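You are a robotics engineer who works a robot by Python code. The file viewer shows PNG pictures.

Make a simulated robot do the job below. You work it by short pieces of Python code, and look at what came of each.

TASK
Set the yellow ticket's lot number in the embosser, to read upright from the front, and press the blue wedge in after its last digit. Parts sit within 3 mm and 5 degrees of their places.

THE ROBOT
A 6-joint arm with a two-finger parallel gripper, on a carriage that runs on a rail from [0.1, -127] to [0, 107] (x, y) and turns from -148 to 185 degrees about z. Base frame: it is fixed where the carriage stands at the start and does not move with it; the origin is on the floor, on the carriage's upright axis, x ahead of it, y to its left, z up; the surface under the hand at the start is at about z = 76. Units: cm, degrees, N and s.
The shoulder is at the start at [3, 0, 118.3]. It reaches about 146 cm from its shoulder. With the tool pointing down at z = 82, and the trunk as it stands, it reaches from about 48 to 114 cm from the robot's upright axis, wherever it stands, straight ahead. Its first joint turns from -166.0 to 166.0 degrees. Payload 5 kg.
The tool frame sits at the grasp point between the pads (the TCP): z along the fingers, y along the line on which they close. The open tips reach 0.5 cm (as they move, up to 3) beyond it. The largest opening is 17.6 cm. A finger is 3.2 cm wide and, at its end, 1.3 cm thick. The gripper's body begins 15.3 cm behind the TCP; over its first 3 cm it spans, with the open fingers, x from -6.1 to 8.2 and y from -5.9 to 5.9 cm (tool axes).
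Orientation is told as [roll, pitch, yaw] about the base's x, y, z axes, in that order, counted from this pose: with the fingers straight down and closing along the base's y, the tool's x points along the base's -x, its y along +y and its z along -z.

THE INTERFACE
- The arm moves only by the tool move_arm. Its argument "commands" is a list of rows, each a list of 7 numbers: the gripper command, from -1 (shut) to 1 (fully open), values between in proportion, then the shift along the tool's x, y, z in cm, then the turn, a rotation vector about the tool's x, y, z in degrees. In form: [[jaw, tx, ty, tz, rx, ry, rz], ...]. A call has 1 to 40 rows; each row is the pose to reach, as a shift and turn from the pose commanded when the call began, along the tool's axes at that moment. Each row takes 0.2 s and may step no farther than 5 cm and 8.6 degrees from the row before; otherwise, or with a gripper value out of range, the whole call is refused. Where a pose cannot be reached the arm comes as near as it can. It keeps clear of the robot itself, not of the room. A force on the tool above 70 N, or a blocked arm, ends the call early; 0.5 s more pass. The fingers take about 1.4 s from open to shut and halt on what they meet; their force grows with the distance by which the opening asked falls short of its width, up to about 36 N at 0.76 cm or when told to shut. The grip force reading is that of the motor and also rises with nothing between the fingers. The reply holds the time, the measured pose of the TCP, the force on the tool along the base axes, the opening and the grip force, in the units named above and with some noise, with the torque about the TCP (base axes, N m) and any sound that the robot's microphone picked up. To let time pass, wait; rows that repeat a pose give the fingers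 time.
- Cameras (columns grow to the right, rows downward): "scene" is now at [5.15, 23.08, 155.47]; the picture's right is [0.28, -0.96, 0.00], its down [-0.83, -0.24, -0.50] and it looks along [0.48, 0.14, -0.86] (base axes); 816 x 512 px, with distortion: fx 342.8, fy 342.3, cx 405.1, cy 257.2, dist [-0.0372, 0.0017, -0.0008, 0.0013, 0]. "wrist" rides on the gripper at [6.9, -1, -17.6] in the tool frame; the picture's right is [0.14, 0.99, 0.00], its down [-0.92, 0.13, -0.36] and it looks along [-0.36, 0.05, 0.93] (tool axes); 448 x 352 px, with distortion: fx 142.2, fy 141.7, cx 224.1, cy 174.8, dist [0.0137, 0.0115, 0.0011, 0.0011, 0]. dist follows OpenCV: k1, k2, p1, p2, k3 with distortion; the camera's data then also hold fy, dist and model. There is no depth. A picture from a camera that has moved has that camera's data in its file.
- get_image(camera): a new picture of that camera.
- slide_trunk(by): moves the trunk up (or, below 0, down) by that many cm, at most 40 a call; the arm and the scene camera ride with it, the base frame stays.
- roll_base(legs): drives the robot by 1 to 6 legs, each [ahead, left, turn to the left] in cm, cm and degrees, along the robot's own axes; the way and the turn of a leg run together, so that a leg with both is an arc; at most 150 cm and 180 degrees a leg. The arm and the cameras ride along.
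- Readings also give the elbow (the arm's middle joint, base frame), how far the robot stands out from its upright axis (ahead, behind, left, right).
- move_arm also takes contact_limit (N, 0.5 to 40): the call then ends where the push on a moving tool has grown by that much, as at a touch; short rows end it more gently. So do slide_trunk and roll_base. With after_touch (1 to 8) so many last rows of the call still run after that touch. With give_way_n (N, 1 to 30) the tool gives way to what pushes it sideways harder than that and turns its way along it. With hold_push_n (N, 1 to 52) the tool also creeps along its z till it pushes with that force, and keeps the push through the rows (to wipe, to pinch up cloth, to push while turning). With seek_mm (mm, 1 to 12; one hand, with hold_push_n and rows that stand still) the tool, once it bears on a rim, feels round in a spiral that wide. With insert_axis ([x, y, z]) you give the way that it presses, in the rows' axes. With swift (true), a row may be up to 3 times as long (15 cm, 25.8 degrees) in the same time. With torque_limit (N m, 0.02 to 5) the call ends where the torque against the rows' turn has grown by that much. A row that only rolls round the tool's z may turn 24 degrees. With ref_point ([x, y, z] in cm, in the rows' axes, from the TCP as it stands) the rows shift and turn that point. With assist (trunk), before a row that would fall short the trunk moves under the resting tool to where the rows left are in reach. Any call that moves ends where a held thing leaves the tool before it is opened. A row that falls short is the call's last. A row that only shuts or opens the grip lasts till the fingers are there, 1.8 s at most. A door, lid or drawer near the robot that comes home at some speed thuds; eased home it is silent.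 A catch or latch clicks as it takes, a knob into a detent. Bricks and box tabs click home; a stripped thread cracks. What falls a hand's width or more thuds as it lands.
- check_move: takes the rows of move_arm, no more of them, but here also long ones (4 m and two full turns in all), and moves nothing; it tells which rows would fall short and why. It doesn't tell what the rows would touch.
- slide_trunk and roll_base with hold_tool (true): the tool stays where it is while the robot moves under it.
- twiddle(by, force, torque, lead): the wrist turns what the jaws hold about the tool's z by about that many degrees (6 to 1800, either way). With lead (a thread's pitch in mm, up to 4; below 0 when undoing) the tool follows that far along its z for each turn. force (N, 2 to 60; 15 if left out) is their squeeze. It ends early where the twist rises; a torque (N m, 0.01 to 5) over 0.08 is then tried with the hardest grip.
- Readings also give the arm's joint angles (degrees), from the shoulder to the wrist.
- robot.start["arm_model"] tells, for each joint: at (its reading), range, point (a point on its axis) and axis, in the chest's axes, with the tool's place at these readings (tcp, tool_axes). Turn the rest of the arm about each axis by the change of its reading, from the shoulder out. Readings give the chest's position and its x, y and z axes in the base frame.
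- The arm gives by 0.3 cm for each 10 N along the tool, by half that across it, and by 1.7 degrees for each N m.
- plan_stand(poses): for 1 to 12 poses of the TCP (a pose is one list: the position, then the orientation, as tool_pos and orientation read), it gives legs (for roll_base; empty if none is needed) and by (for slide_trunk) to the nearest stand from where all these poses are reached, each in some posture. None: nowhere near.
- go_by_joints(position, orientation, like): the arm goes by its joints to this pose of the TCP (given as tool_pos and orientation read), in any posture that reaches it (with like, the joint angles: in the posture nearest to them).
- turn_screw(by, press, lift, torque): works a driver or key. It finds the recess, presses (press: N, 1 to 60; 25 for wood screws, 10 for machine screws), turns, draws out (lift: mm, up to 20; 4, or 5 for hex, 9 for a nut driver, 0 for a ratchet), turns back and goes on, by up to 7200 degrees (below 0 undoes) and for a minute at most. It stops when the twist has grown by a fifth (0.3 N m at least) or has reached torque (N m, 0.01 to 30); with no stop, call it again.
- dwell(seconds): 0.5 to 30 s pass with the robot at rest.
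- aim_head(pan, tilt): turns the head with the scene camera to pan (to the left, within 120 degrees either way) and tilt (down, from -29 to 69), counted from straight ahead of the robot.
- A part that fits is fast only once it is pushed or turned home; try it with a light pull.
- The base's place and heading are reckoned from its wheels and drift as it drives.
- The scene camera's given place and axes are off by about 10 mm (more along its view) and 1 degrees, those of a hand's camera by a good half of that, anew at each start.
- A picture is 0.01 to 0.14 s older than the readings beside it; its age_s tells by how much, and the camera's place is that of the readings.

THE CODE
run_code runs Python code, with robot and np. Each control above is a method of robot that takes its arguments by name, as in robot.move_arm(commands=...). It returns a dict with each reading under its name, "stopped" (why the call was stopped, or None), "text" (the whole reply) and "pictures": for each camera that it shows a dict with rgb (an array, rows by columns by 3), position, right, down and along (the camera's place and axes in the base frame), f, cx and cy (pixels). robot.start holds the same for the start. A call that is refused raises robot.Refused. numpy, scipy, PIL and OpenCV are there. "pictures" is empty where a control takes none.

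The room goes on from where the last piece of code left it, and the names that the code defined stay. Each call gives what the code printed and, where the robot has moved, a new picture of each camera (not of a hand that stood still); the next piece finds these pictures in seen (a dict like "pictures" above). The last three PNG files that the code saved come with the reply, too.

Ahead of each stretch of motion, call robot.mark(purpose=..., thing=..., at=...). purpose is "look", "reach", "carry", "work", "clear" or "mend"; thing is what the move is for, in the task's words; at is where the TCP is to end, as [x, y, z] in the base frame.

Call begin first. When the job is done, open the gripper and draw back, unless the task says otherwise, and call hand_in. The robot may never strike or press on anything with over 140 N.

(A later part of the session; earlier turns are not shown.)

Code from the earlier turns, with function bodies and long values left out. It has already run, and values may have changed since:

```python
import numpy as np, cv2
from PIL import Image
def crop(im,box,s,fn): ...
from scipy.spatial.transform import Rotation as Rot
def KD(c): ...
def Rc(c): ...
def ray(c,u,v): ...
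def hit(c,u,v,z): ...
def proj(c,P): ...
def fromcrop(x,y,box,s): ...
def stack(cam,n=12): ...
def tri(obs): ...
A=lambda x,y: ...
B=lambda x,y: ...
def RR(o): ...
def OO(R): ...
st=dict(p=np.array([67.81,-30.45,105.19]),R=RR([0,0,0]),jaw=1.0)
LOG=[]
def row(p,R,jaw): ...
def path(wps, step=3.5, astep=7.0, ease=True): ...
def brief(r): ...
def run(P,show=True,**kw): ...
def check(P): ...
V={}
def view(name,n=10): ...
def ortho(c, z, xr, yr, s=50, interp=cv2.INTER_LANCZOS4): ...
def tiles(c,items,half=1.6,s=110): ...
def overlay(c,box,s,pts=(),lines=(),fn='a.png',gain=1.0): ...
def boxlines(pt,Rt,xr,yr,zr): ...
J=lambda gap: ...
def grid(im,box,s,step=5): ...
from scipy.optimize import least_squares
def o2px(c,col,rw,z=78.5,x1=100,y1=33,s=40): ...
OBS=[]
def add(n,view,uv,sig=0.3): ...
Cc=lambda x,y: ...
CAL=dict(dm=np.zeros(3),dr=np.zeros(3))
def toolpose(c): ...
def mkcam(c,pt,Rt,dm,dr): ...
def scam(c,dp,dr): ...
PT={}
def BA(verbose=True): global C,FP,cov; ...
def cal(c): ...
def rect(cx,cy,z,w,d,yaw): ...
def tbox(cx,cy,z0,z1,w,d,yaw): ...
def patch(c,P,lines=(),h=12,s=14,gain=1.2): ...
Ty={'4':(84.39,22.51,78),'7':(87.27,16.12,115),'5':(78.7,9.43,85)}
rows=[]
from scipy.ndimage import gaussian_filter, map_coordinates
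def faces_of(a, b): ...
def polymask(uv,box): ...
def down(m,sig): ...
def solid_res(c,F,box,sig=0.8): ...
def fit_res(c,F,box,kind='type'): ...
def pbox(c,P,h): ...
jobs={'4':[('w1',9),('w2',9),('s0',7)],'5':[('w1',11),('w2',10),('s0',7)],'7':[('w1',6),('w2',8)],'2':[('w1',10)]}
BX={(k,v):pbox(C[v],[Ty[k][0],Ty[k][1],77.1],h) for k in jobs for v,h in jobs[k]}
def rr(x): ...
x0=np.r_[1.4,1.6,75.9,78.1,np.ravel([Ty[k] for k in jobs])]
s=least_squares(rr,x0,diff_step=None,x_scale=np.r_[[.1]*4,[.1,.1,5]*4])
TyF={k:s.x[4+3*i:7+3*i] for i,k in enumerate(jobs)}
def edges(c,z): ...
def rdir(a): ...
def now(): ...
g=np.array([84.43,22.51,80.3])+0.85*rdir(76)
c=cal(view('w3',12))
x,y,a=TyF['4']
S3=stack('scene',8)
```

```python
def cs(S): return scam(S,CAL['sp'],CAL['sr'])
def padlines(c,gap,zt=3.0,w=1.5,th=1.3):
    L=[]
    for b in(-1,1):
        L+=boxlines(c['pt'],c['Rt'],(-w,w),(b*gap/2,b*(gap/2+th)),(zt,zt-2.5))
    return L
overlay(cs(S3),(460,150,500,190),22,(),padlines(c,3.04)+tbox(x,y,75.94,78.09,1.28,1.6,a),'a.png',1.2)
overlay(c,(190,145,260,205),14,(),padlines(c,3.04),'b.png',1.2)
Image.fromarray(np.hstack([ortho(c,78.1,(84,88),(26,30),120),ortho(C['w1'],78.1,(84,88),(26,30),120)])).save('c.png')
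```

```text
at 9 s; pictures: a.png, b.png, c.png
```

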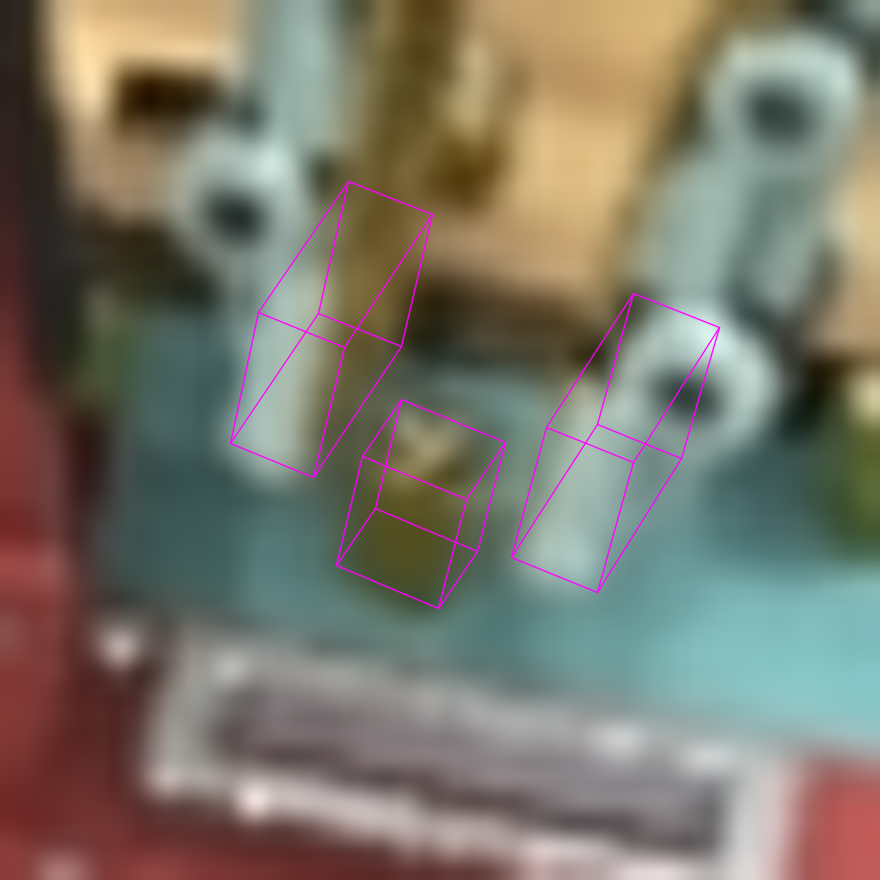

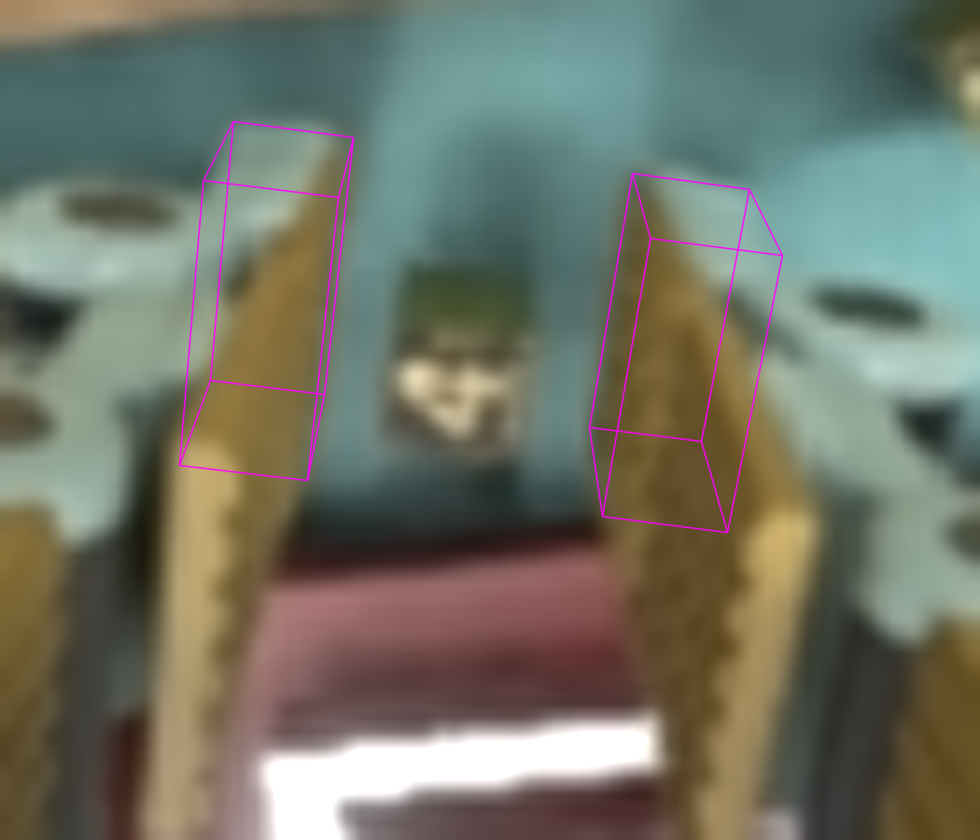

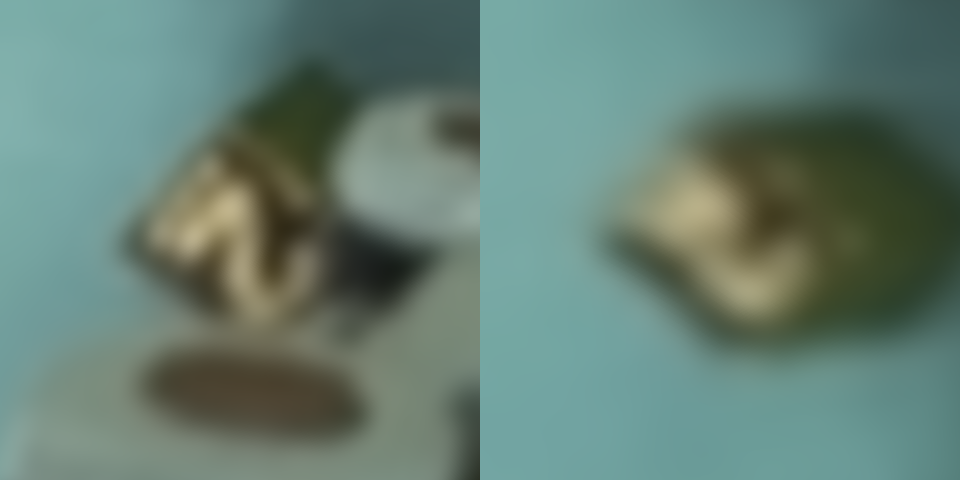

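```python
r=run([(st['p'],st['R'],J(1.1))]*2)
pg,Rg=now()
held=Rg.T@(np.array([x,y,78.09])-pg); held[1]=0; print('held top in tool',held.round(2))
robot.mark(purpose="carry",thing="type 4",at=[78.61,23.0,81.0])
tgt=np.array([78.61,23.64+held[0],82.9])
r=run(path([(st['p']+[-0.2,0,2.6],[0,0,162],J(1.1)),([81.5,22.5,84.0],[0,0,122],J(1.1)),(tgt+[0,0,.7],[0,0,92],J(1.1)),(tgt,[0,0,90],J(1.1))],step=2.0,astep=7.5))
now(); c=cal(view('w4',12))
def heldbox(c,h,H=2.15,w=1.28,d=1.6): return boxlines(c['pt']+c['Rt']@h,c['Rt'],(-w/2,w/2),(-d/2,d/2),(0,H))
CH=dict(x=78.61,yl=24.58,yr=17.54,z=78.0,w=1.72)
def chlines(): 
    m=(CH['yl']+CH['yr'])/2;L=CH['yl']-CH['yr']
    return [rect(CH['x'],m,CH['z'],L,CH['w'],0),rect(CH['x'],m,CH['z'],L+1.6,CH['w']+1.35,0)]
overlay(c,(190,115,260,195),13,(),heldbox(c,held)+chlines(),'a.png',1.1)
overlay(c,(190,115,260,195),13,(),(),'b.png',1.1)
S4=stack('scene',8); overlay(cs(S4),(445,120,525,205),11,(),heldbox(c,held)+chlines(),'c.png')
```

```text
{'stopped': None, 'time_s': 9.7, 'tool_pos': [85.27, 22.26, 80.24], 'orientation': [-0.1, -0.2, 165.6], 'wrist_force': [0.2, 0.3, -0.7], 'torque': [-0.02, 0.06, 0.05], 'finger_gap': 1.64, 'grip_force': 21.3}
actual [85.35 22.17 80.25] [-1.2000e-01 -3.0000e-01  1.6569e+02] cmd [85.25 22.3  80.3 ] [  0.    0.  165.8]
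held top in tool [-0.96  0.    2.17]
STOP time_s: 11.6
tool_pos: [83.32, 22.33, 83.86]
orientation: [-0.2, 0.0, 141.4]
wrist_force: [-0.2, 0.0, 0.1]
torque: [-0.01, -0.05, 0.04]
finger_gap: 1.03
grip_force: 0.0
joint angles: [-15.5, 52.4, 0.0, 95.0, 0.2, 32.4, -126.0]
elbow: [55.2, 14.35, 154.41]
joints allow a turn about the tool's z of: [290.0, -40.0]
trunk travel left (down, up): [-15.0, 20.0]
robot x, y, heading: [-0.35, -0.2, 0.1]
stands out: [91.4, 24.7, 130.0, 150.0]
chest position: [-0.05, 0.05, 118.3]
chest axes: [[1.0, 0.0, 0.0004], [0.0, 1.0, 0.0], [-0.0004, 0.0, 1.0]]
head pan, tilt: [16.2, 59.8]
stopped in row 8: the held thing left the tool; the commanded pose is now the measured one
{'stopped': 'stopped in row 8: the held thing left the tool; the commanded pose is now the measured one', 'time_s': 11.6, 'tool_pos': [83.32, 22.33, 83.86], 'orientation': [-0.2, 0.0, 141.4], 'wrist_force': [-0.2, 0.0, 0.1], 'torque': [-0.01, -0.05, 0.04], 'finger_gap': 1.03, 'grip_force': 0.0}
actual [83.27 22.35 83.83] [-1.7000e-01 -4.0000e-02  1.4144e+02] cmd [83.32 22.33 83.86] [ -0.2   0.  141.4]
at 12 s; pictures: scene, wrist, a.png, b.png, c.png
```

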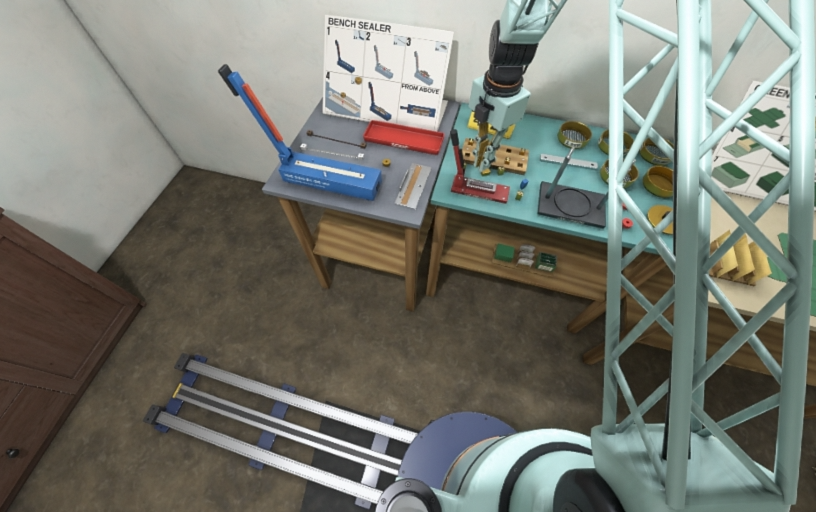

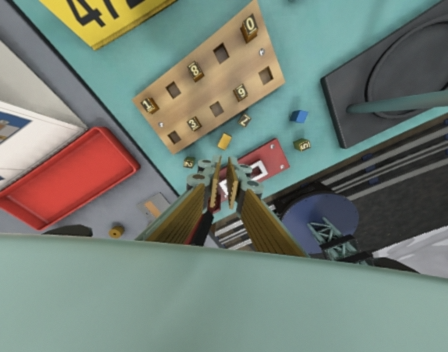

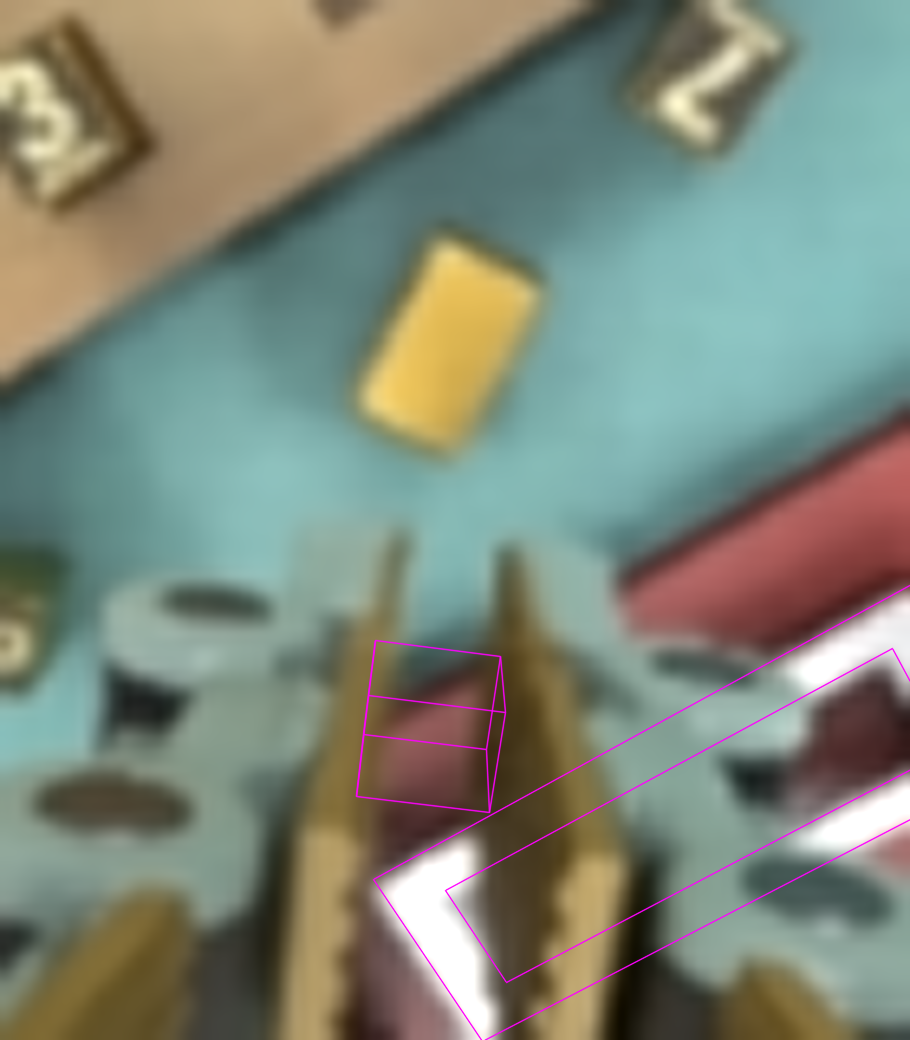

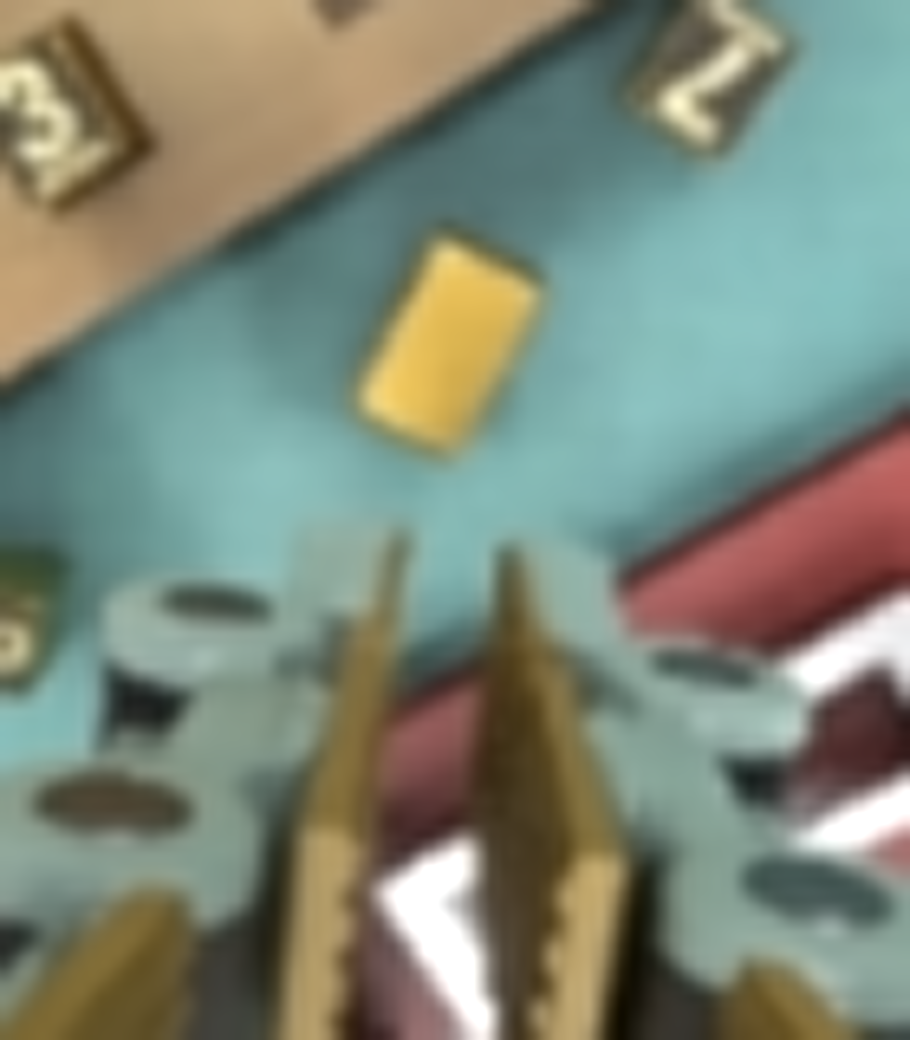

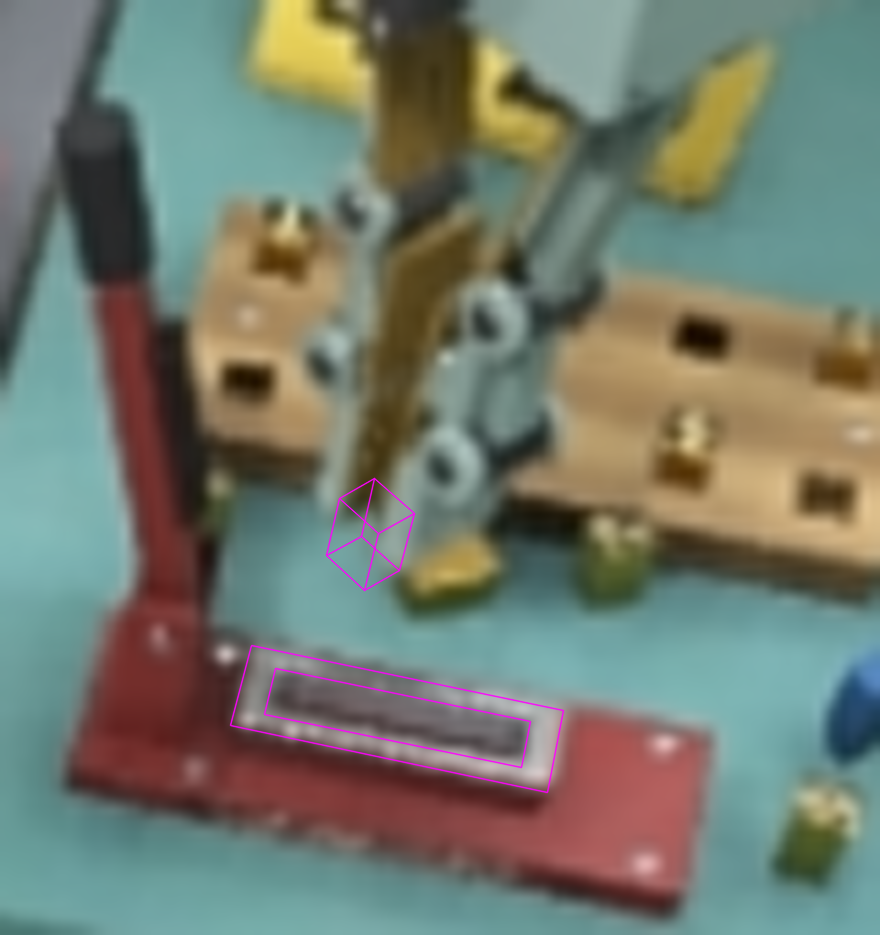

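```python
c=cal(view('w4',30)); S4=cs(stack('scene',30))
print(hit(c,*fromcrop(450,345,(190,115),13),77.4))
Pl=hit(c,*fromcrop(450,345,(190,115),13),77.4)
Image.fromarray(np.hstack([patch(c,Pl,h=14,s=18,gain=1.1),patch(S4,Pl-[0,0,.5],h=9,s=28,gain=1.4)])).save('a.png')
def rr(x,H,cams):
    F=faces_of(rect(x[0],x[1],75.94,x[3],x[4],x[2]),rect(x[0],x[1],75.94+H,x[3],x[4],x[2]))
    return np.concatenate([fit_res(cc,F,bx,'type') for cc,bx in cams])
cams=[(c,pbox(c,Pl,11))]
for H in(1.3,1.6):
    s=least_squares(rr,[Pl[0],Pl[1],-60,1.4,2.2],args=(H,cams),x_scale=[.1,.1,5,.1,.1]);print(H,s.x.round(2),s.cost)
    x=s.x; Image.fromarray(np.hstack([patch(c,Pl,tbox(x[0],x[1],75.94,75.94+H,x[3],x[4],x[2]),h=14,s=18,gain=1.1),patch(S4,Pl-[0,0,.5],tbox(x[0],x[1],75.94,75.94+H,x[3],x[4],x[2]),h=9,s=28,gain=1.4)])).save('b%d.png'%(H*10))
for r in LOG[-2:]: print(r['text'])
```

```text
[85.93927792 20.63788528 77.4       ]
1.3 [ 85.89  20.72 -58.86   1.61   2.57] 18.10396172541657
1.6 [ 85.93  20.7  -58.85   1.59   2.53] 17.63193194687624
time_s: 9.7
tool_pos: [85.27, 22.26, 80.24]
orientation: [-0.1, -0.2, 165.6]
wrist_force: [0.2, 0.3, -0.7]
mean force: [0.0, -0.05, -0.01]
torque: [-0.02, 0.06, 0.05]
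finger_gap: 1.64
grip_force: 21.3
joint angles: [-15.0, 56.0, 0.0, 91.6, 0.3, 32.6, -150.8]
elbow: [57.41, 14.42, 150.8]
joints allow a turn about the tool's z of: [320.0, -20.0]
trunk travel left (down, up): [-15.0, 20.0]
robot x, y, heading: [-0.35, -0.2, 0.1]
stands out: [94.1, 24.7, 130.0, 150.0]
chest position: [-0.01, 0.05, 118.3]
chest axes: [[1.0, 0.0, 0.0], [0.0, 1.0, 0.0], [0.0, 0.0, 1.0]]
head pan, tilt: [16.2, 59.8]
time_s: 11.6
tool_pos: [83.32, 22.33, 83.86]
orientation: [-0.2, 0.0, 141.4]
wrist_force: [-0.2, 0.0, 0.1]
torque: [-0.01, -0.05, 0.04]
finger_gap: 1.03
grip_force: 0.0
joint angles: [-15.5, 52.4, 0.0, 95.0, 0.2, 32.4, -126.0]
elbow: [55.2, 14.35, 154.41]
joints allow a turn about the tool's z of: [290.0, -40.0]
trunk travel left (down, up): [-15.0, 20.0]
robot x, y, heading: [-0.35, -0.2, 0.1]
stands out: [91.4, 24.7, 130.0, 150.0]
chest position: [-0.05, 0.05, 118.3]
chest axes: [[1.0, 0.0, 0.0004], [0.0, 1.0, 0.0], [-0.0004, 0.0, 1.0]]
head pan, tilt: [16.2, 59.8]
stopped in row 8: the held thing left the tool; the commanded pose is now the measured one
at 12 s; pictures: a.png, b13.png, b16.png
```

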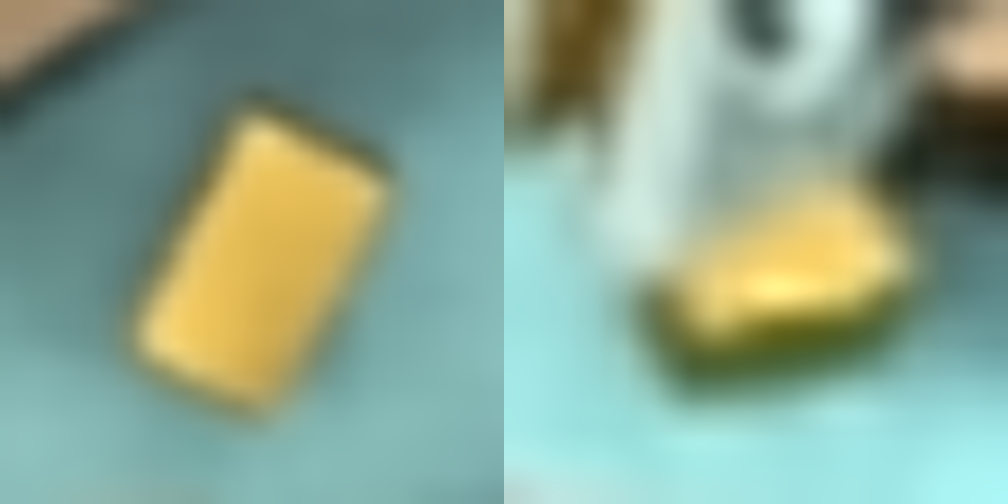

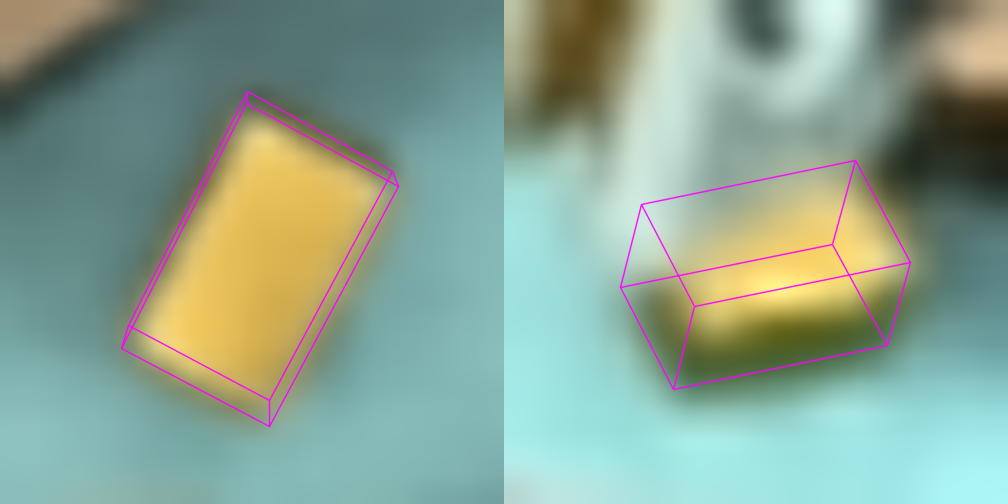

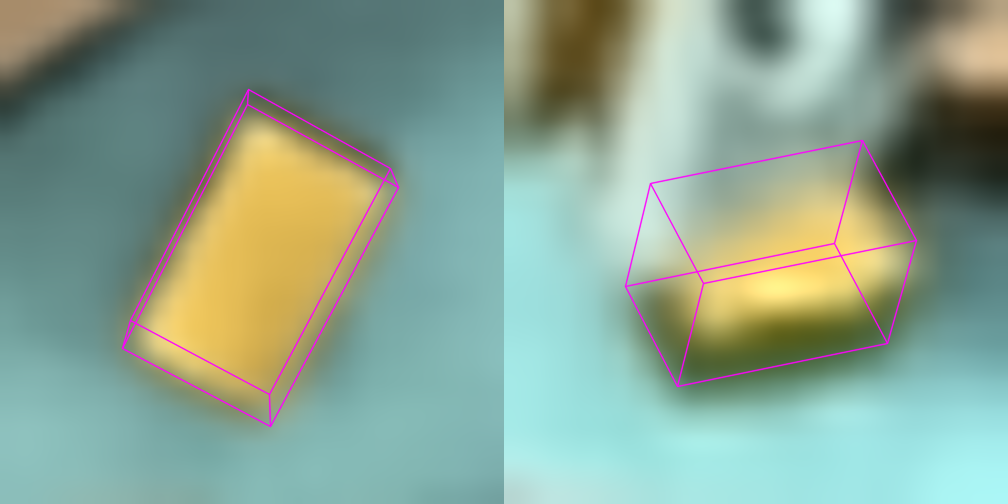

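```python
def patchf(c,P,half,s=20):
    n=int(2*half*s)+1
    X,Y=np.meshgrid(P[0]+half-np.arange(n)/s,P[1]+half-np.arange(n)/s,indexing='ij')
    uv=proj(c,np.stack([X,Y,np.full_like(X,P[2])],-1).reshape(-1,3)).reshape(n,n,2)
    g=c['avg'].mean(2)
    return map_coordinates(g,[uv[...,1],uv[...,0]],order=3,mode='nearest')
def match(cref,c,P,half=0.9,rng=0.35,s=20):
    T=gaussian_filter(patchf(cref,P,half,s),1.5).astype(np.float32); I=gaussian_filter(patchf(c,P,half+rng,s),1.5).astype(np.float32)
    m=cv2.matchTemplate(I,T,cv2.TM_CCOEFF_NORMED); i,j=np.unravel_index(m.argmax(),m.shape)
    if min(i,j)==0 or i==m.shape[0]-1 or j==m.shape[1]-1: return None,0
    di=.5*(m[i-1,j]-m[i+1,j])/(m[i-1,j]-2*m[i,j]+m[i+1,j]); dj=.5*(m[i,j-1]-m[i,j+1])/(m[i,j-1]-2*m[i,j]+m[i,j+1])
    o=(m.shape[0]-1)/2
    return P-np.array([(i+di-o)/s,(j+dj-o)/s,0]),m[i,j]
FE=['rBL','rBR','rFL','rFR','h1','h2','h3','h4','h5','rs1','rs2','sBL','sBR','sFR','hole1','d0','d8','d9','d3','t7','t5','cBL','cBR','cFR','cFL','wedge']
def autoadd(v,ref='w1',thr=0.85,fe=None):
    global OBS
    c=cal(V[v]);cr=C[ref];got=[]
    for n in fe or FE:
        o=[o for o in OBS if o[0]==n and o[1]==ref]
        if not o: continue
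        P=hit(cr,*o[0][2],PT[n][2]); uv=proj(c,P)[0]
        if not(8<uv[0]<440 and 8<uv[1]<228): continue
        Q,q=match(cr,c,P,half=1.0 if n[0]=='h' else 0.55 if n[0] in 'dt' else 0.6)
        if q>thr:
            OBS=[o for o in OBS if not(o[0]==n and o[1]==v)]; add(n,v,proj(c,Q)[0],0.3); got.append((n,round(float(q),2)))
    print(v,got)
for v in('w2','w3','w4'): autoadd(v)
BA()
```

```text
w2 [('rFR', 0.98), ('h1', 0.88), ('h2', 0.9), ('h3', 0.93), ('h4', 0.88), ('h5', 0.9), ('rs1', 0.9), ('sBL', 0.97), ('sBR', 0.94), ('hole1', 1.0), ('d0', 0.96), ('d8', 0.92), ('d9', 0.96), ('d3', 0.93), ('t7', 0.94), ('t5', 0.91), ('cBL', 0.97), ('cFL', 0.89), ('wedge', 0.96)]
w3 [('rBL', 0.97), ('rBR', 0.9), ('rFR', 0.91), ('h1', 0.87), ('h2', 0.89), ('h3', 0.93), ('h5', 0.89), ('rs1', 0.89), ('sBR', 0.91), ('hole1', 1.0), ('d0', 0.97), ('d8', 0.88), ('d9', 0.96), ('d3', 0.87), ('t7', 0.96), ('t5', 0.94), ('cBL', 0.95), ('cFL', 0.87), ('wedge', 0.97)]
w4 [('rBL', 0.94), ('rFR', 0.98), ('h1', 0.94), ('h2', 0.93), ('h3', 0.96), ('h4', 0.86), ('h5', 0.92), ('rs1', 0.9), ('sBR', 0.97), ('sFR', 0.97), ('d0', 0.97), ('d8', 0.92), ('d9', 0.97), ('d3', 0.91), ('t7', 0.96), ('t5', 0.96), ('cBL', 0.95), ('cBR', 0.99), ('cFR', 0.99), ('wedge', 0.97)]
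rms 0.54 mount [-0.24  0.17 -0.54  0.36  0.   -0.13] sd [0.07 0.06 0.11 0.17 0.12 0.13] scene [-0.79 -0.49 -0.23 -0.43  0.33 -0.35] fing [1.5  0.49 3.  ] [0.03 0.1  0.17]
w0 [-0.01  0.01  0.   -0.01  0.03  0.1 ]
w1 [-0.03  0.07 -0.    0.02  0.   -0.03]
w2 [-0.02 -0.02  0.04  0.01  0.01 -0.03]
w3 [ 0.02  0.02 -0.03 -0.01  0.    0.01]
w4 [ 0.06 -0.07 -0.   -0.   -0.    0.02]
cBL [80.02 25.41 77.88] [0.11 0.07 0.24] [('w1', 0.3), ('w2', 0.1), ('w3', 0.2), ('w4', 0.4)]
cBR [80.19 16.71 78.21] [0.07 0.06 0.21] [('w1', 0.3), ('w0', 0.4), ('w4', 0.2)]
cFL [77.17 25.42 77.67] [0.11 0.07 0.21] [('w1', 1.1), ('w0', 0.5), ('w2', 0.1), ('w3', 0.3)]
cFR [77.2  16.7  78.05] [0.08 0.06 0.2 ] [('w1', 0.0), ('w0', 0.1), ('w4', 0.0)]
d0 [96.52 10.72 78.75] [0.06 0.07 0.18] [('w1', 0.2), ('w2', 0.2), ('w3', 0.1), ('w4', 0.1)]
d3 [90.87 23.29 78.85] [0.05 0.06 0.22] [('w1', 0.0), ('w2', 0.1), ('w3', 0.1), ('w4', 0.1)]
d8 [96.21 19.11 78.74] [0.06 0.05 0.21] [('w1', 0.1), ('w2', 0.1), ('w3', 0.1), ('w4', 0.1)]
d9 [90.78 14.89 78.75] [0.04 0.06 0.19] [('w1', 0.0), ('w2', 0.1), ('w3', 0.1), ('w4', 0.1)]
h1 [96.45 23.26 77.45] [0.07 0.06 0.21] [('w1', 0.2), ('s0', 0.2), ('w2', 0.1), ('w3', 0.1), ('w4', 0.2)]
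h2 [96.47 14.88 77.42] [0.06 0.06 0.19] [('w1', 0.2), ('s0', 0.0), ('w2', 0.2), ('w3', 0.1), ('w4', 0.1)]
h3 [90.91 27.43 77.45] [0.05 0.07 0.19] [('w1', 0.1), ('s0', 0.0), ('w2', 0.1), ('w3', 0.0), ('w4', 0.1)]
h4 [90.91 19.   77.48] [0.05 0.05 0.19] [('w1', 0.0), ('s0', 0.1), ('w2', 0.1), ('w4', 0.1)]
h5 [90.95 10.65 77.41] [0.05 0.07 0.18] [('w1', 0.1), ('s0', 0.1), ('w2', 0.1), ('w3', 0.1), ('w4', 0.2)]
hole1 [97.86  2.94 76.46] [0.07 0.1  0.17] [('w1', 0.1), ('w0', 0.5), ('s0', 0.3), ('w2', 0.1), ('w3', 0.0)]
iBL [79.39 24.54 77.98] [0.12 0.09 0.27] [('w1', 0.2), ('w2', 0.2)]
iFL [77.74 24.51 78.05] [0.13 0.09 0.27] [('w1', 0.2), ('w2', 0.2)]
pBL [86.29  3.2  76.51] [0.08 0.16 0.33] [('w1', 0.1), ('w2', 0.2)]
pFL [74.1   3.24 76.96] [0.12 0.1  0.2 ] [('w1', 0.3), ('w2', 0.4), ('w0', 0.9), ('s0', 0.8)]
pFR [ 74.33 -15.34  77.17] [0.14 0.15 0.18] [('w2', 0.1), ('w0', 0.8), ('s0', 1.2)]
rBL [98.57 29.63 77.27] [0.12 0.15 0.32] [('w1', 0.3), ('w2', 0.5), ('w3', 0.6), ('w4', 0.2)]
rBR [98.66  8.6  77.32] [0.08 0.09 0.18] [('w1', 0.2), ('w2', 0.3), ('s0', 0.1), ('w3', 0.3)]
rFL [88.65 29.48 77.3 ] [0.07 0.13 0.29] [('w1', 0.0), ('w2', 0.0)]
rFR [88.76  8.55 77.33] [0.05 0.07 0.17] [('w1', 0.1), ('s0', 0.0), ('w2', 0.2), ('w3', 0.2), ('w4', 0.1)]
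rs1 [93.56 27.96 77.54] [0.06 0.08 0.2 ] [('w1', 0.2), ('s0', 0.0), ('w2', 0.0), ('w3', 0.1), ('w4', 0.2)]
rs2 [93.69 10.09 77.39] [0.06 0.07 0.19] [('w1', 0.0), ('w2', 0.1), ('s0', 0.4)]
sBL [80.81 26.06 76.72] [0.07 0.07 0.19] [('w1', 0.1), ('s0', 0.1), ('w2', 0.1)]
sBR [80.81 13.86 76.7 ] [0.06 0.05 0.17] [('w1', 0.2), ('w0', 0.7), ('s0', 0.0), ('w2', 0.1), ('w3', 0.2), ('w4', 0.3)]
sFL [76.36 26.02 76.78] [0.09 0.07 0.18] [('w1', 0.3), ('w2', 0.5), ('w0', 0.3), ('s0', 0.1)]
sFR [76.45 13.82 76.7 ] [0.07 0.06 0.17] [('w1', 0.1), ('w0', 0.1), ('s0', 0.2), ('w4', 0.2)]
t4 [84.36 22.52 78.09] [0.06 0.07 0.19] [('w1', 0.4), ('w2', 0.3), ('s0', 0.2)]
t5 [78.66  9.46 78.08] [0.07 0.06 0.17] [('w1', 0.1), ('s0', 0.2), ('w2', 0.0), ('w3', 0.1), ('w4', 0.0)]
t7 [87.25 16.05 78.02] [0.05 0.05 0.18] [('w1', 0.2), ('s0', 0.5), ('w2', 0.2), ('w3', 0.1), ('w4', 0.1)]
wedge [83.35  8.64 78.54] [0.06 0.07 0.17] [('w1', 0.1), ('s0', 0.1), ('w2', 0.0), ('w3', 0.1), ('w4', 0.1)]
at 12 s; pictures: none, as the robot has not moved
```

```python
c=C['w4']; S4=cs(stack('scene',30))
def prof(c,P0,d,n,z,L=2.2,W=0.4,ch=None):
    ts=np.arange(-L,L,0.02); out=[]
    for w in np.linspace(-W,W,9):
        P=np.array([[P0[0]+t*d[0]+w*n[0],P0[1]+t*d[1]+w*n[1],z] for t in ts]); uv=proj(c,P)
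        out.append(np.stack([map_coordinates(c['avg'][...,k],[uv[:,1],uv[:,0]],order=3) for k in range(3)],1))
    return ts,np.mean(out,0)
a=np.radians(-59);d=np.array([np.cos(a),np.sin(a)]);n=np.array([-d[1],d[0]])
for nm,(dd,nn) in dict(long=(d,n),short=(n,d)).items():
    ts,p=prof(c,[85.9,20.72],dd,nn,77.2)
    g=np.gradient(p.mean(1)); print(nm,'edges lum',ts[g.argmax()].round(2),ts[g.argmin()].round(2))
    g=np.gradient(p[:,0]-p[:,2]); print(nm,'edges chroma',ts[g.argmax()].round(2),ts[g.argmin()].round(2))
    print(np.c_[ts,p][30:-30:5].round(1))
print(c['position'])
Image.fromarray(ortho(c,77.2,(83,89),(14,24),100)).save('a.png')
overlay(c,(195,145,255,235),12,(),padlines(c,1.03),'b.png',1.3)
overlay(S4,(470,150,510,190),24,(),padlines(c,1.03),'c.png',1.2)
```

```text
long edges lum -1.1 1.32
long edges chroma -1.18 1.38
[[-1.600e+00  1.087e+02  1.502e+02  1.449e+02]
 [-1.500e+00  1.095e+02  1.462e+02  1.375e+02]
 [-1.400e+00  1.112e+02  1.395e+02  1.237e+02]
 [-1.300e+00  1.162e+02  1.326e+02  1.055e+02]
 [-1.200e+00  1.336e+02  1.362e+02  9.420e+01]
 [-1.100e+00  1.649e+02  1.541e+02  9.600e+01]
 [-1.000e+00  1.923e+02  1.708e+02  9.850e+01]
 [-9.000e-01  2.033e+02  1.748e+02  9.240e+01]
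 [-8.000e-01  2.051e+02  1.727e+02  8.460e+01]
 [-7.000e-01  2.057e+02  1.715e+02  8.090e+01]
 [-6.000e-01  2.062e+02  1.712e+02  8.000e+01]
 [-5.000e-01  2.056e+02  1.705e+02  7.930e+01]
 [-4.000e-01  2.044e+02  1.692e+02  7.830e+01]
 [-3.000e-01  2.031e+02  1.679e+02  7.730e+01]
 [-2.000e-01  2.021e+02  1.670e+02  7.660e+01]
 [-1.000e-01  2.014e+02  1.664e+02  7.610e+01]
 [ 0.000e+00  2.013e+02  1.664e+02  7.600e+01]
 [ 1.000e-01  2.016e+02  1.666e+02  7.620e+01]
 [ 2.000e-01  2.017e+02  1.667e+02  7.630e+01]
 [ 3.000e-01  2.017e+02  1.666e+02  7.600e+01]
 [ 4.000e-01  2.019e+02  1.667e+02  7.590e+01]
 [ 5.000e-01  2.026e+02  1.673e+02  7.620e+01]
 [ 6.000e-01  2.040e+02  1.685e+02  7.720e+01]
 [ 7.000e-01  2.059e+02  1.705e+02  7.870e+01]
 [ 8.000e-01  2.078e+02  1.723e+02  8.030e+01]
 [ 9.000e-01  2.088e+02  1.737e+02  8.210e+01]
 [ 1.000e+00  2.090e+02  1.753e+02  8.580e+01]
 [ 1.100e+00  2.074e+02  1.767e+02  9.280e+01]
 [ 1.200e+00  1.954e+02  1.705e+02  9.710e+01]
 [ 1.300e+00  1.607e+02  1.448e+02  8.680e+01]
 [ 1.400e+00  1.155e+02  1.114e+02  7.130e+01]
 [ 1.500e+00  8.950e+01  9.780e+01  7.420e+01]]
short edges lum -0.72 0.76
short edges chroma -0.78 0.8
[[-1.600e+00  1.144e+02  1.606e+02  1.576e+02]
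 [-1.500e+00  1.130e+02  1.589e+02  1.559e+02]
 [-1.400e+00  1.115e+02  1.567e+02  1.537e+02]
 [-1.300e+00  1.096e+02  1.536e+02  1.503e+02]
 [-1.200e+00  1.078e+02  1.493e+02  1.449e+02]
 [-1.100e+00  1.070e+02  1.434e+02  1.360e+02]
 [-1.000e+00  1.085e+02  1.365e+02  1.229e+02]
 [-9.000e-01  1.162e+02  1.323e+02  1.081e+02]
 [-8.000e-01  1.333e+02  1.354e+02  9.720e+01]
 [-7.000e-01  1.565e+02  1.452e+02  9.160e+01]
 [-6.000e-01  1.754e+02  1.536e+02  8.610e+01]
 [-5.000e-01  1.856e+02  1.570e+02  7.930e+01]
 [-4.000e-01  1.908e+02  1.584e+02  7.450e+01]
 [-3.000e-01  1.937e+02  1.598e+02  7.230e+01]
 [-2.000e-01  1.963e+02  1.616e+02  7.220e+01]
 [-1.000e-01  1.995e+02  1.642e+02  7.350e+01]
 [ 0.000e+00  2.029e+02  1.672e+02  7.540e+01]
 [ 1.000e-01  2.060e+02  1.698e+02  7.700e+01]
 [ 2.000e-01  2.084e+02  1.720e+02  7.850e+01]
 [ 3.000e-01  2.101e+02  1.740e+02  8.050e+01]
 [ 4.000e-01  2.115e+02  1.765e+02  8.500e+01]
 [ 5.000e-01  2.112e+02  1.790e+02  9.300e+01]
 [ 6.000e-01  2.016e+02  1.751e+02  9.930e+01]
 [ 7.000e-01  1.732e+02  1.558e+02  9.490e+01]
 [ 8.000e-01  1.329e+02  1.270e+02  8.360e+01]
 [ 9.000e-01  1.009e+02  1.074e+02  8.030e+01]
 [ 1.000e+00  8.660e+01  1.038e+02  8.900e+01]
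 [ 1.100e+00  8.350e+01  1.083e+02  1.009e+02]
 [ 1.200e+00  8.340e+01  1.128e+02  1.089e+02]
 [ 1.300e+00  8.390e+01  1.158e+02  1.130e+02]
 [ 1.400e+00  8.490e+01  1.180e+02  1.154e+02]
 [ 1.500e+00  8.570e+01  1.194e+02  1.168e+02]]
[ 89.03043457  18.73162079 101.96550343]
at 12 s; pictures: a.png, b.png, c.png
```

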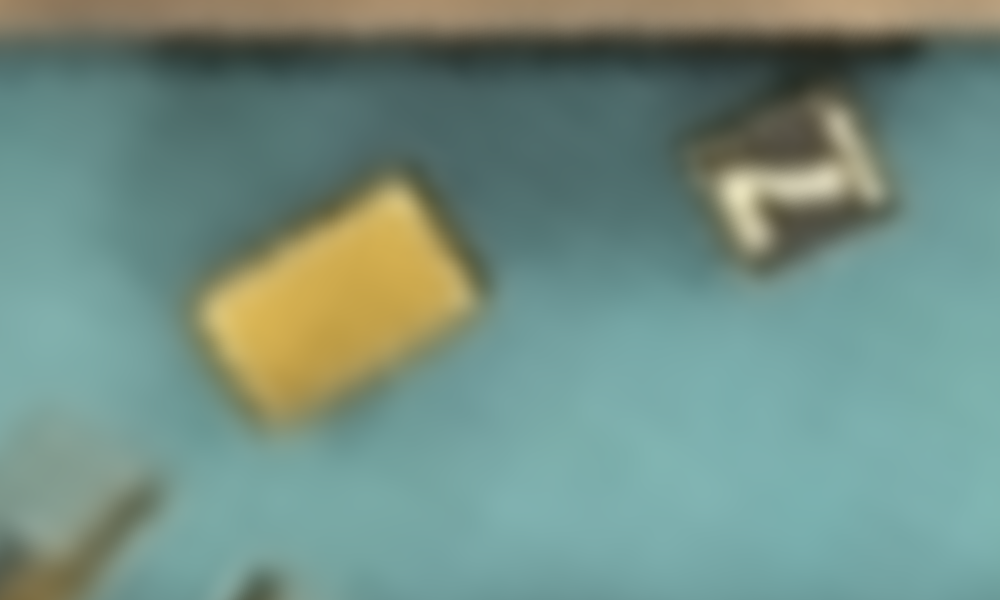

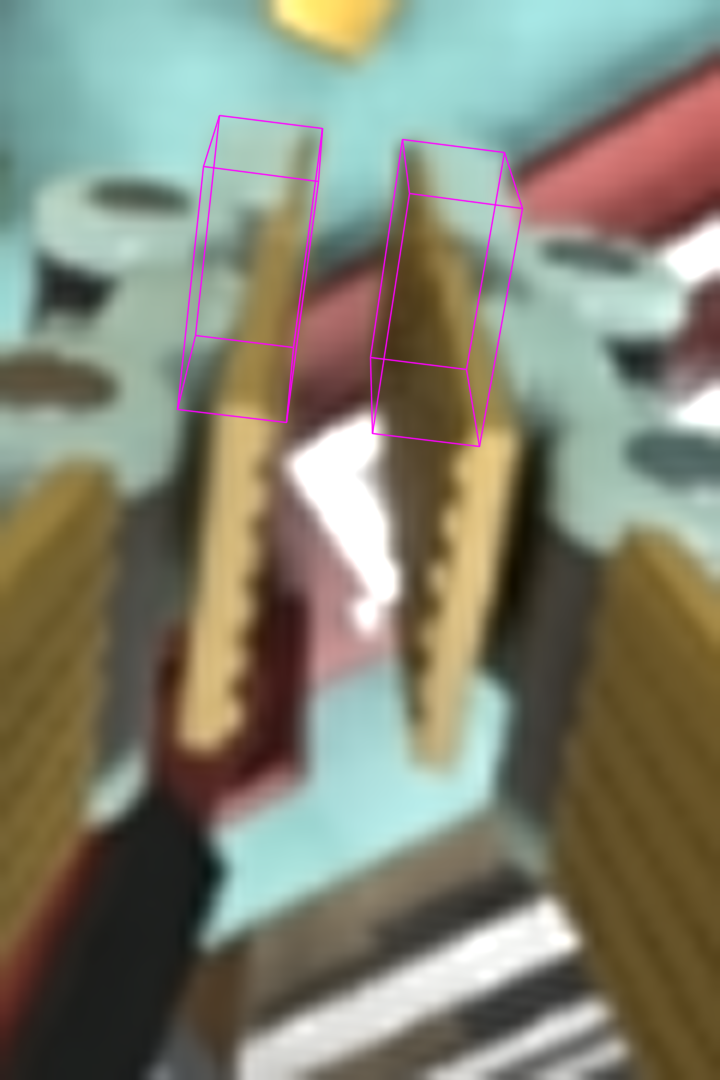

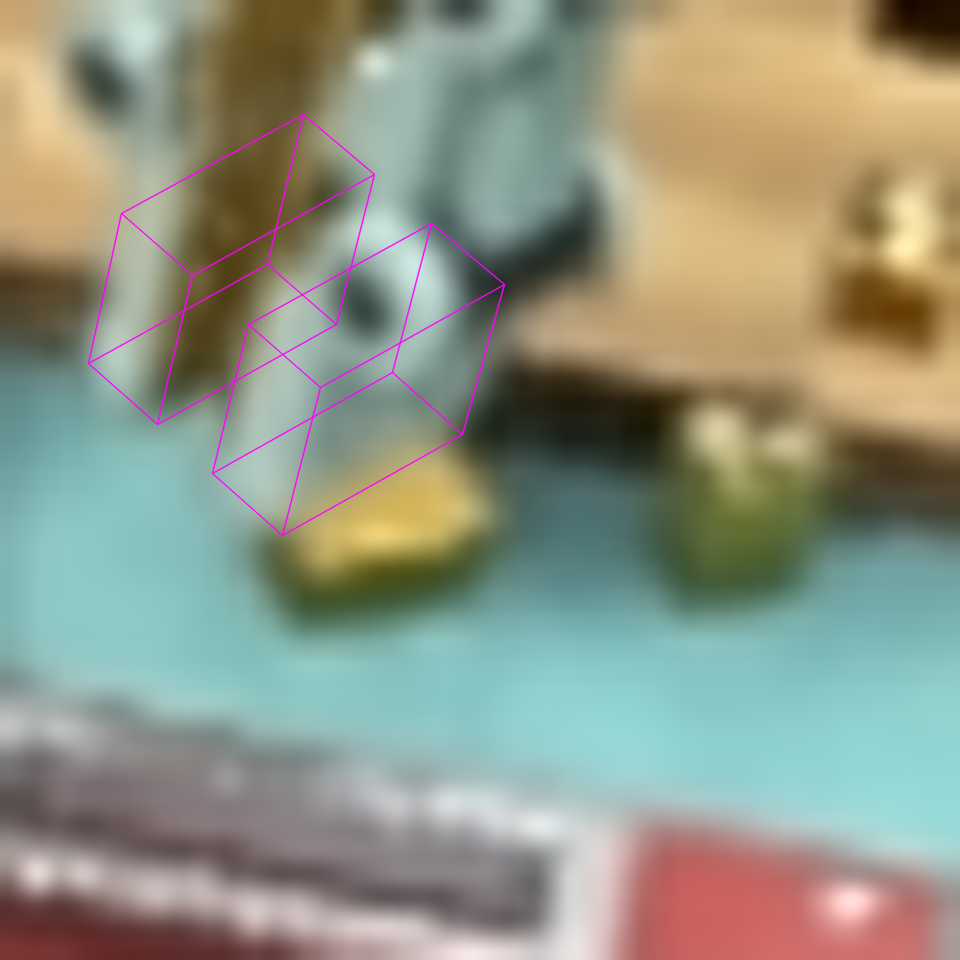

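```python
print([(r['time_s'],list(r['pictures'])) for r in LOG])
r=LOG[-2]
if r['pictures']:
    cg=dict(r['pictures']['wrist']); cg['avg']=cg['rgb'].astype(np.float32); cg=cal(cg)
    i1=overlay(cg,(205,148,245,198),14,(),(),None,1.4); i2=overlay(cg,(205,148,245,198),14,(),padlines(cg,1.64)+heldbox(cg,held,2.3),None,1.4)
    Image.fromarray(np.hstack([i1,i2])).save('a.png')
    if 'scene' in r['pictures']:
        sg=dict(r['pictures']['scene']); sg['avg']=sg['rgb'].astype(np.float32)
        overlay(cs(sg),(460,150,500,190),22,(),(),'b.png',1.3)
```

```text
[(4.8, []), (7.6, []), (8.7, []), (9.7, []), (11.6, [])]
at 12 s; pictures: none, as the robot has not moved
```

```python
c3=C['w3']; s3=cs(S3)
ob=[(c3,fromcrop(118,211,(190,145),14),1,-1,0),(c3,fromcrop(868,306,(190,145),14),1,1,0),(s3,fromcrop(245,295,(450,135),12),-1,-1,0),(s3,fromcrop(494,394,(450,135),12),-1,1,0),
    (s3,fromcrop(278,135,(450,135),12),-1,-1,1),(s3,fromcrop(545,240,(450,135),12),-1,1,1)]
def rk(x): return np.concatenate([proj(cc,c3['pt']+c3['Rt']@np.array([a*x[0],b*x[1+2*k],x[2+2*k]]))[0]-uv for cc,uv,a,b,k in ob])
s=least_squares(rk,[2.1,3.2,0,3.5,-4]); print('knuckles',s.x.round(2),s.fun.round(1),'half gap 1.52')
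AM=robot.start['arm_model']; IDX=[0,1,3,4,5,6]
def FK(q):
    p=np.array(AM['tcp']);R=np.array(AM['tool_axes']).T
    for i in reversed(range(7)):
        ax=np.array(AM['axis'][i]); 
        if not ax.any(): continue
        Q=Rot.from_rotvec(ax/np.linalg.norm(ax)*(q[i]-AM['at'][i]),degrees=True).as_matrix(); o=np.array(AM['point'][i]); p=o+Q@(p-o);R=Q@R
    return p+[0,0.05,118.3],R
def IK(p,R,q0):
    def f(x):
        q=np.zeros(7);q[IDX]=x;pp,Rr=FK(q);return np.r_[pp-p,Rot.from_matrix(Rr@R.T).as_rotvec(degrees=True)]
    s=least_squares(f,np.array(q0)[IDX],method='lm');q=np.zeros(7);q[IDX]=s.x;return q
print(FK(LOG[-1]['joint angles'])[0],LOG[-1]['tool_pos'])
def TR(yaw,lean):
    # lean>0: the hand leans to the camera's side
    return RR([0,0,yaw])@Rot.from_rotvec([0,-lean,0],degrees=True).as_matrix()
print(TR(121,20).round(2))
for yaw2 in (140,150,160,170):
    q=LOG[-1]['joint angles']; out=[]
    for t in np.linspace(0,1,21):
        q=IK(np.array([85,20-6*t,81]),TR(121+(yaw2-121)*min(1,2*t),20-80*t),q); out.append(q[IDX].round(0).tolist())
    print(yaw2,out[::2])
```

```text
knuckles [ 1.6   3.36 -1.18  3.48 -6.24] [ 0.  -0.1  0.1  0.   0.4  0.1  0.3 -0.   0.   0.1  0.1 -0.1] half gap 1.52
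[83.4272577  22.426701   83.87269648] [83.32, 22.33, 83.86]
[[ 0.48 -0.86 -0.18]
 [-0.81 -0.52  0.29]
 [-0.34  0.   -0.94]]
140 [[-7.0, 59.0, 86.0, 25.0, 46.0, -134.0], [-9.0, 57.0, 89.0, 17.0, 41.0, -129.0], [-11.0, 55.0, 92.0, 6.0, 35.0, -122.0], [-14.0, 54.0, 96.0, -7.0, 28.0, -112.0], [-16.0, 53.0, 100.0, -27.0, 23.0, -95.0], [-18.0, 53.0, 104.0, -55.0, 21.0, -70.0], [-21.0, 54.0, 107.0, -79.0, 25.0, -44.0], [-23.0, 55.0, 109.0, -94.0, 32.0, -27.0], [-25.0, 57.0, 111.0, -102.0, 40.0, -17.0], [-27.0, 59.0, 112.0, -107.0, 49.0, -10.0], [-28.0, 63.0, 113.0, -109.0, 58.0, -5.0]]
150 [[-7.0, 59.0, 86.0, 25.0, 46.0, -134.0], [-9.0, 57.0, 89.0, 16.0, 41.0, -131.0], [-12.0, 56.0, 92.0, 6.0, 35.0, -126.0], [-14.0, 54.0, 96.0, -7.0, 28.0, -118.0], [-16.0, 53.0, 101.0, -27.0, 21.0, -103.0], [-17.0, 52.0, 106.0, -63.0, 16.0, -72.0], [-19.0, 53.0, 110.0, -95.0, 21.0, -39.0], [-21.0, 54.0, 113.0, -111.0, 30.0, -20.0], [-23.0, 56.0, 116.0, -119.0, 40.0, -10.0], [-25.0, 59.0, 118.0, -122.0, 50.0, -4.0], [-26.0, 62.0, 118.0, -124.0, 60.0, 0.0]]
160 [[-7.0, 59.0, 86.0, 25.0, 46.0, -134.0], [-9.0, 57.0, 88.0, 16.0, 42.0, -132.0], [-12.0, 56.0, 92.0, 6.0, 35.0, -130.0], [-14.0, 54.0, 96.0, -7.0, 27.0, -125.0], [-15.0, 53.0, 102.0, -27.0, 18.0, -112.0], [-16.0, 52.0, 108.0, -72.0, 12.0, -73.0], [-18.0, 52.0, 113.0, -114.0, 18.0, -31.0], [-19.0, 53.0, 117.0, -129.0, 29.0, -13.0], [-21.0, 55.0, 120.0, -135.0, 40.0, -5.0], [-22.0, 58.0, 122.0, -138.0, 52.0, 0.0], [-23.0, 62.0, 123.0, -138.0, 64.0, 4.0]]
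170 [[-7.0, 59.0, 86.0, 25.0, 46.0, -134.0], [-9.0, 57.0, 88.0, 15.0, 42.0, -134.0], [-12.0, 56.0, 91.0, 5.0, 36.0, -133.0], [-14.0, 54.0, 97.0, -6.0, 27.0, -131.0], [-15.0, 52.0, 103.0, -25.0, 16.0, -122.0], [-15.0, 51.0, 109.0, -84.0, 8.0, -72.0], [-16.0, 52.0, 115.0, -134.0, 17.0, -21.0], [-17.0, 53.0, 119.0, -147.0, 29.0, -8.0], [-18.0, 55.0, 123.0, -151.0, 42.0, -2.0], [-19.0, 58.0, 125.0, -152.0, 55.0, 2.0], [-19.0, 62.0, 127.0, -153.0, 68.0, 5.0]]
at 12 s; pictures: none, as the robot has not moved
```

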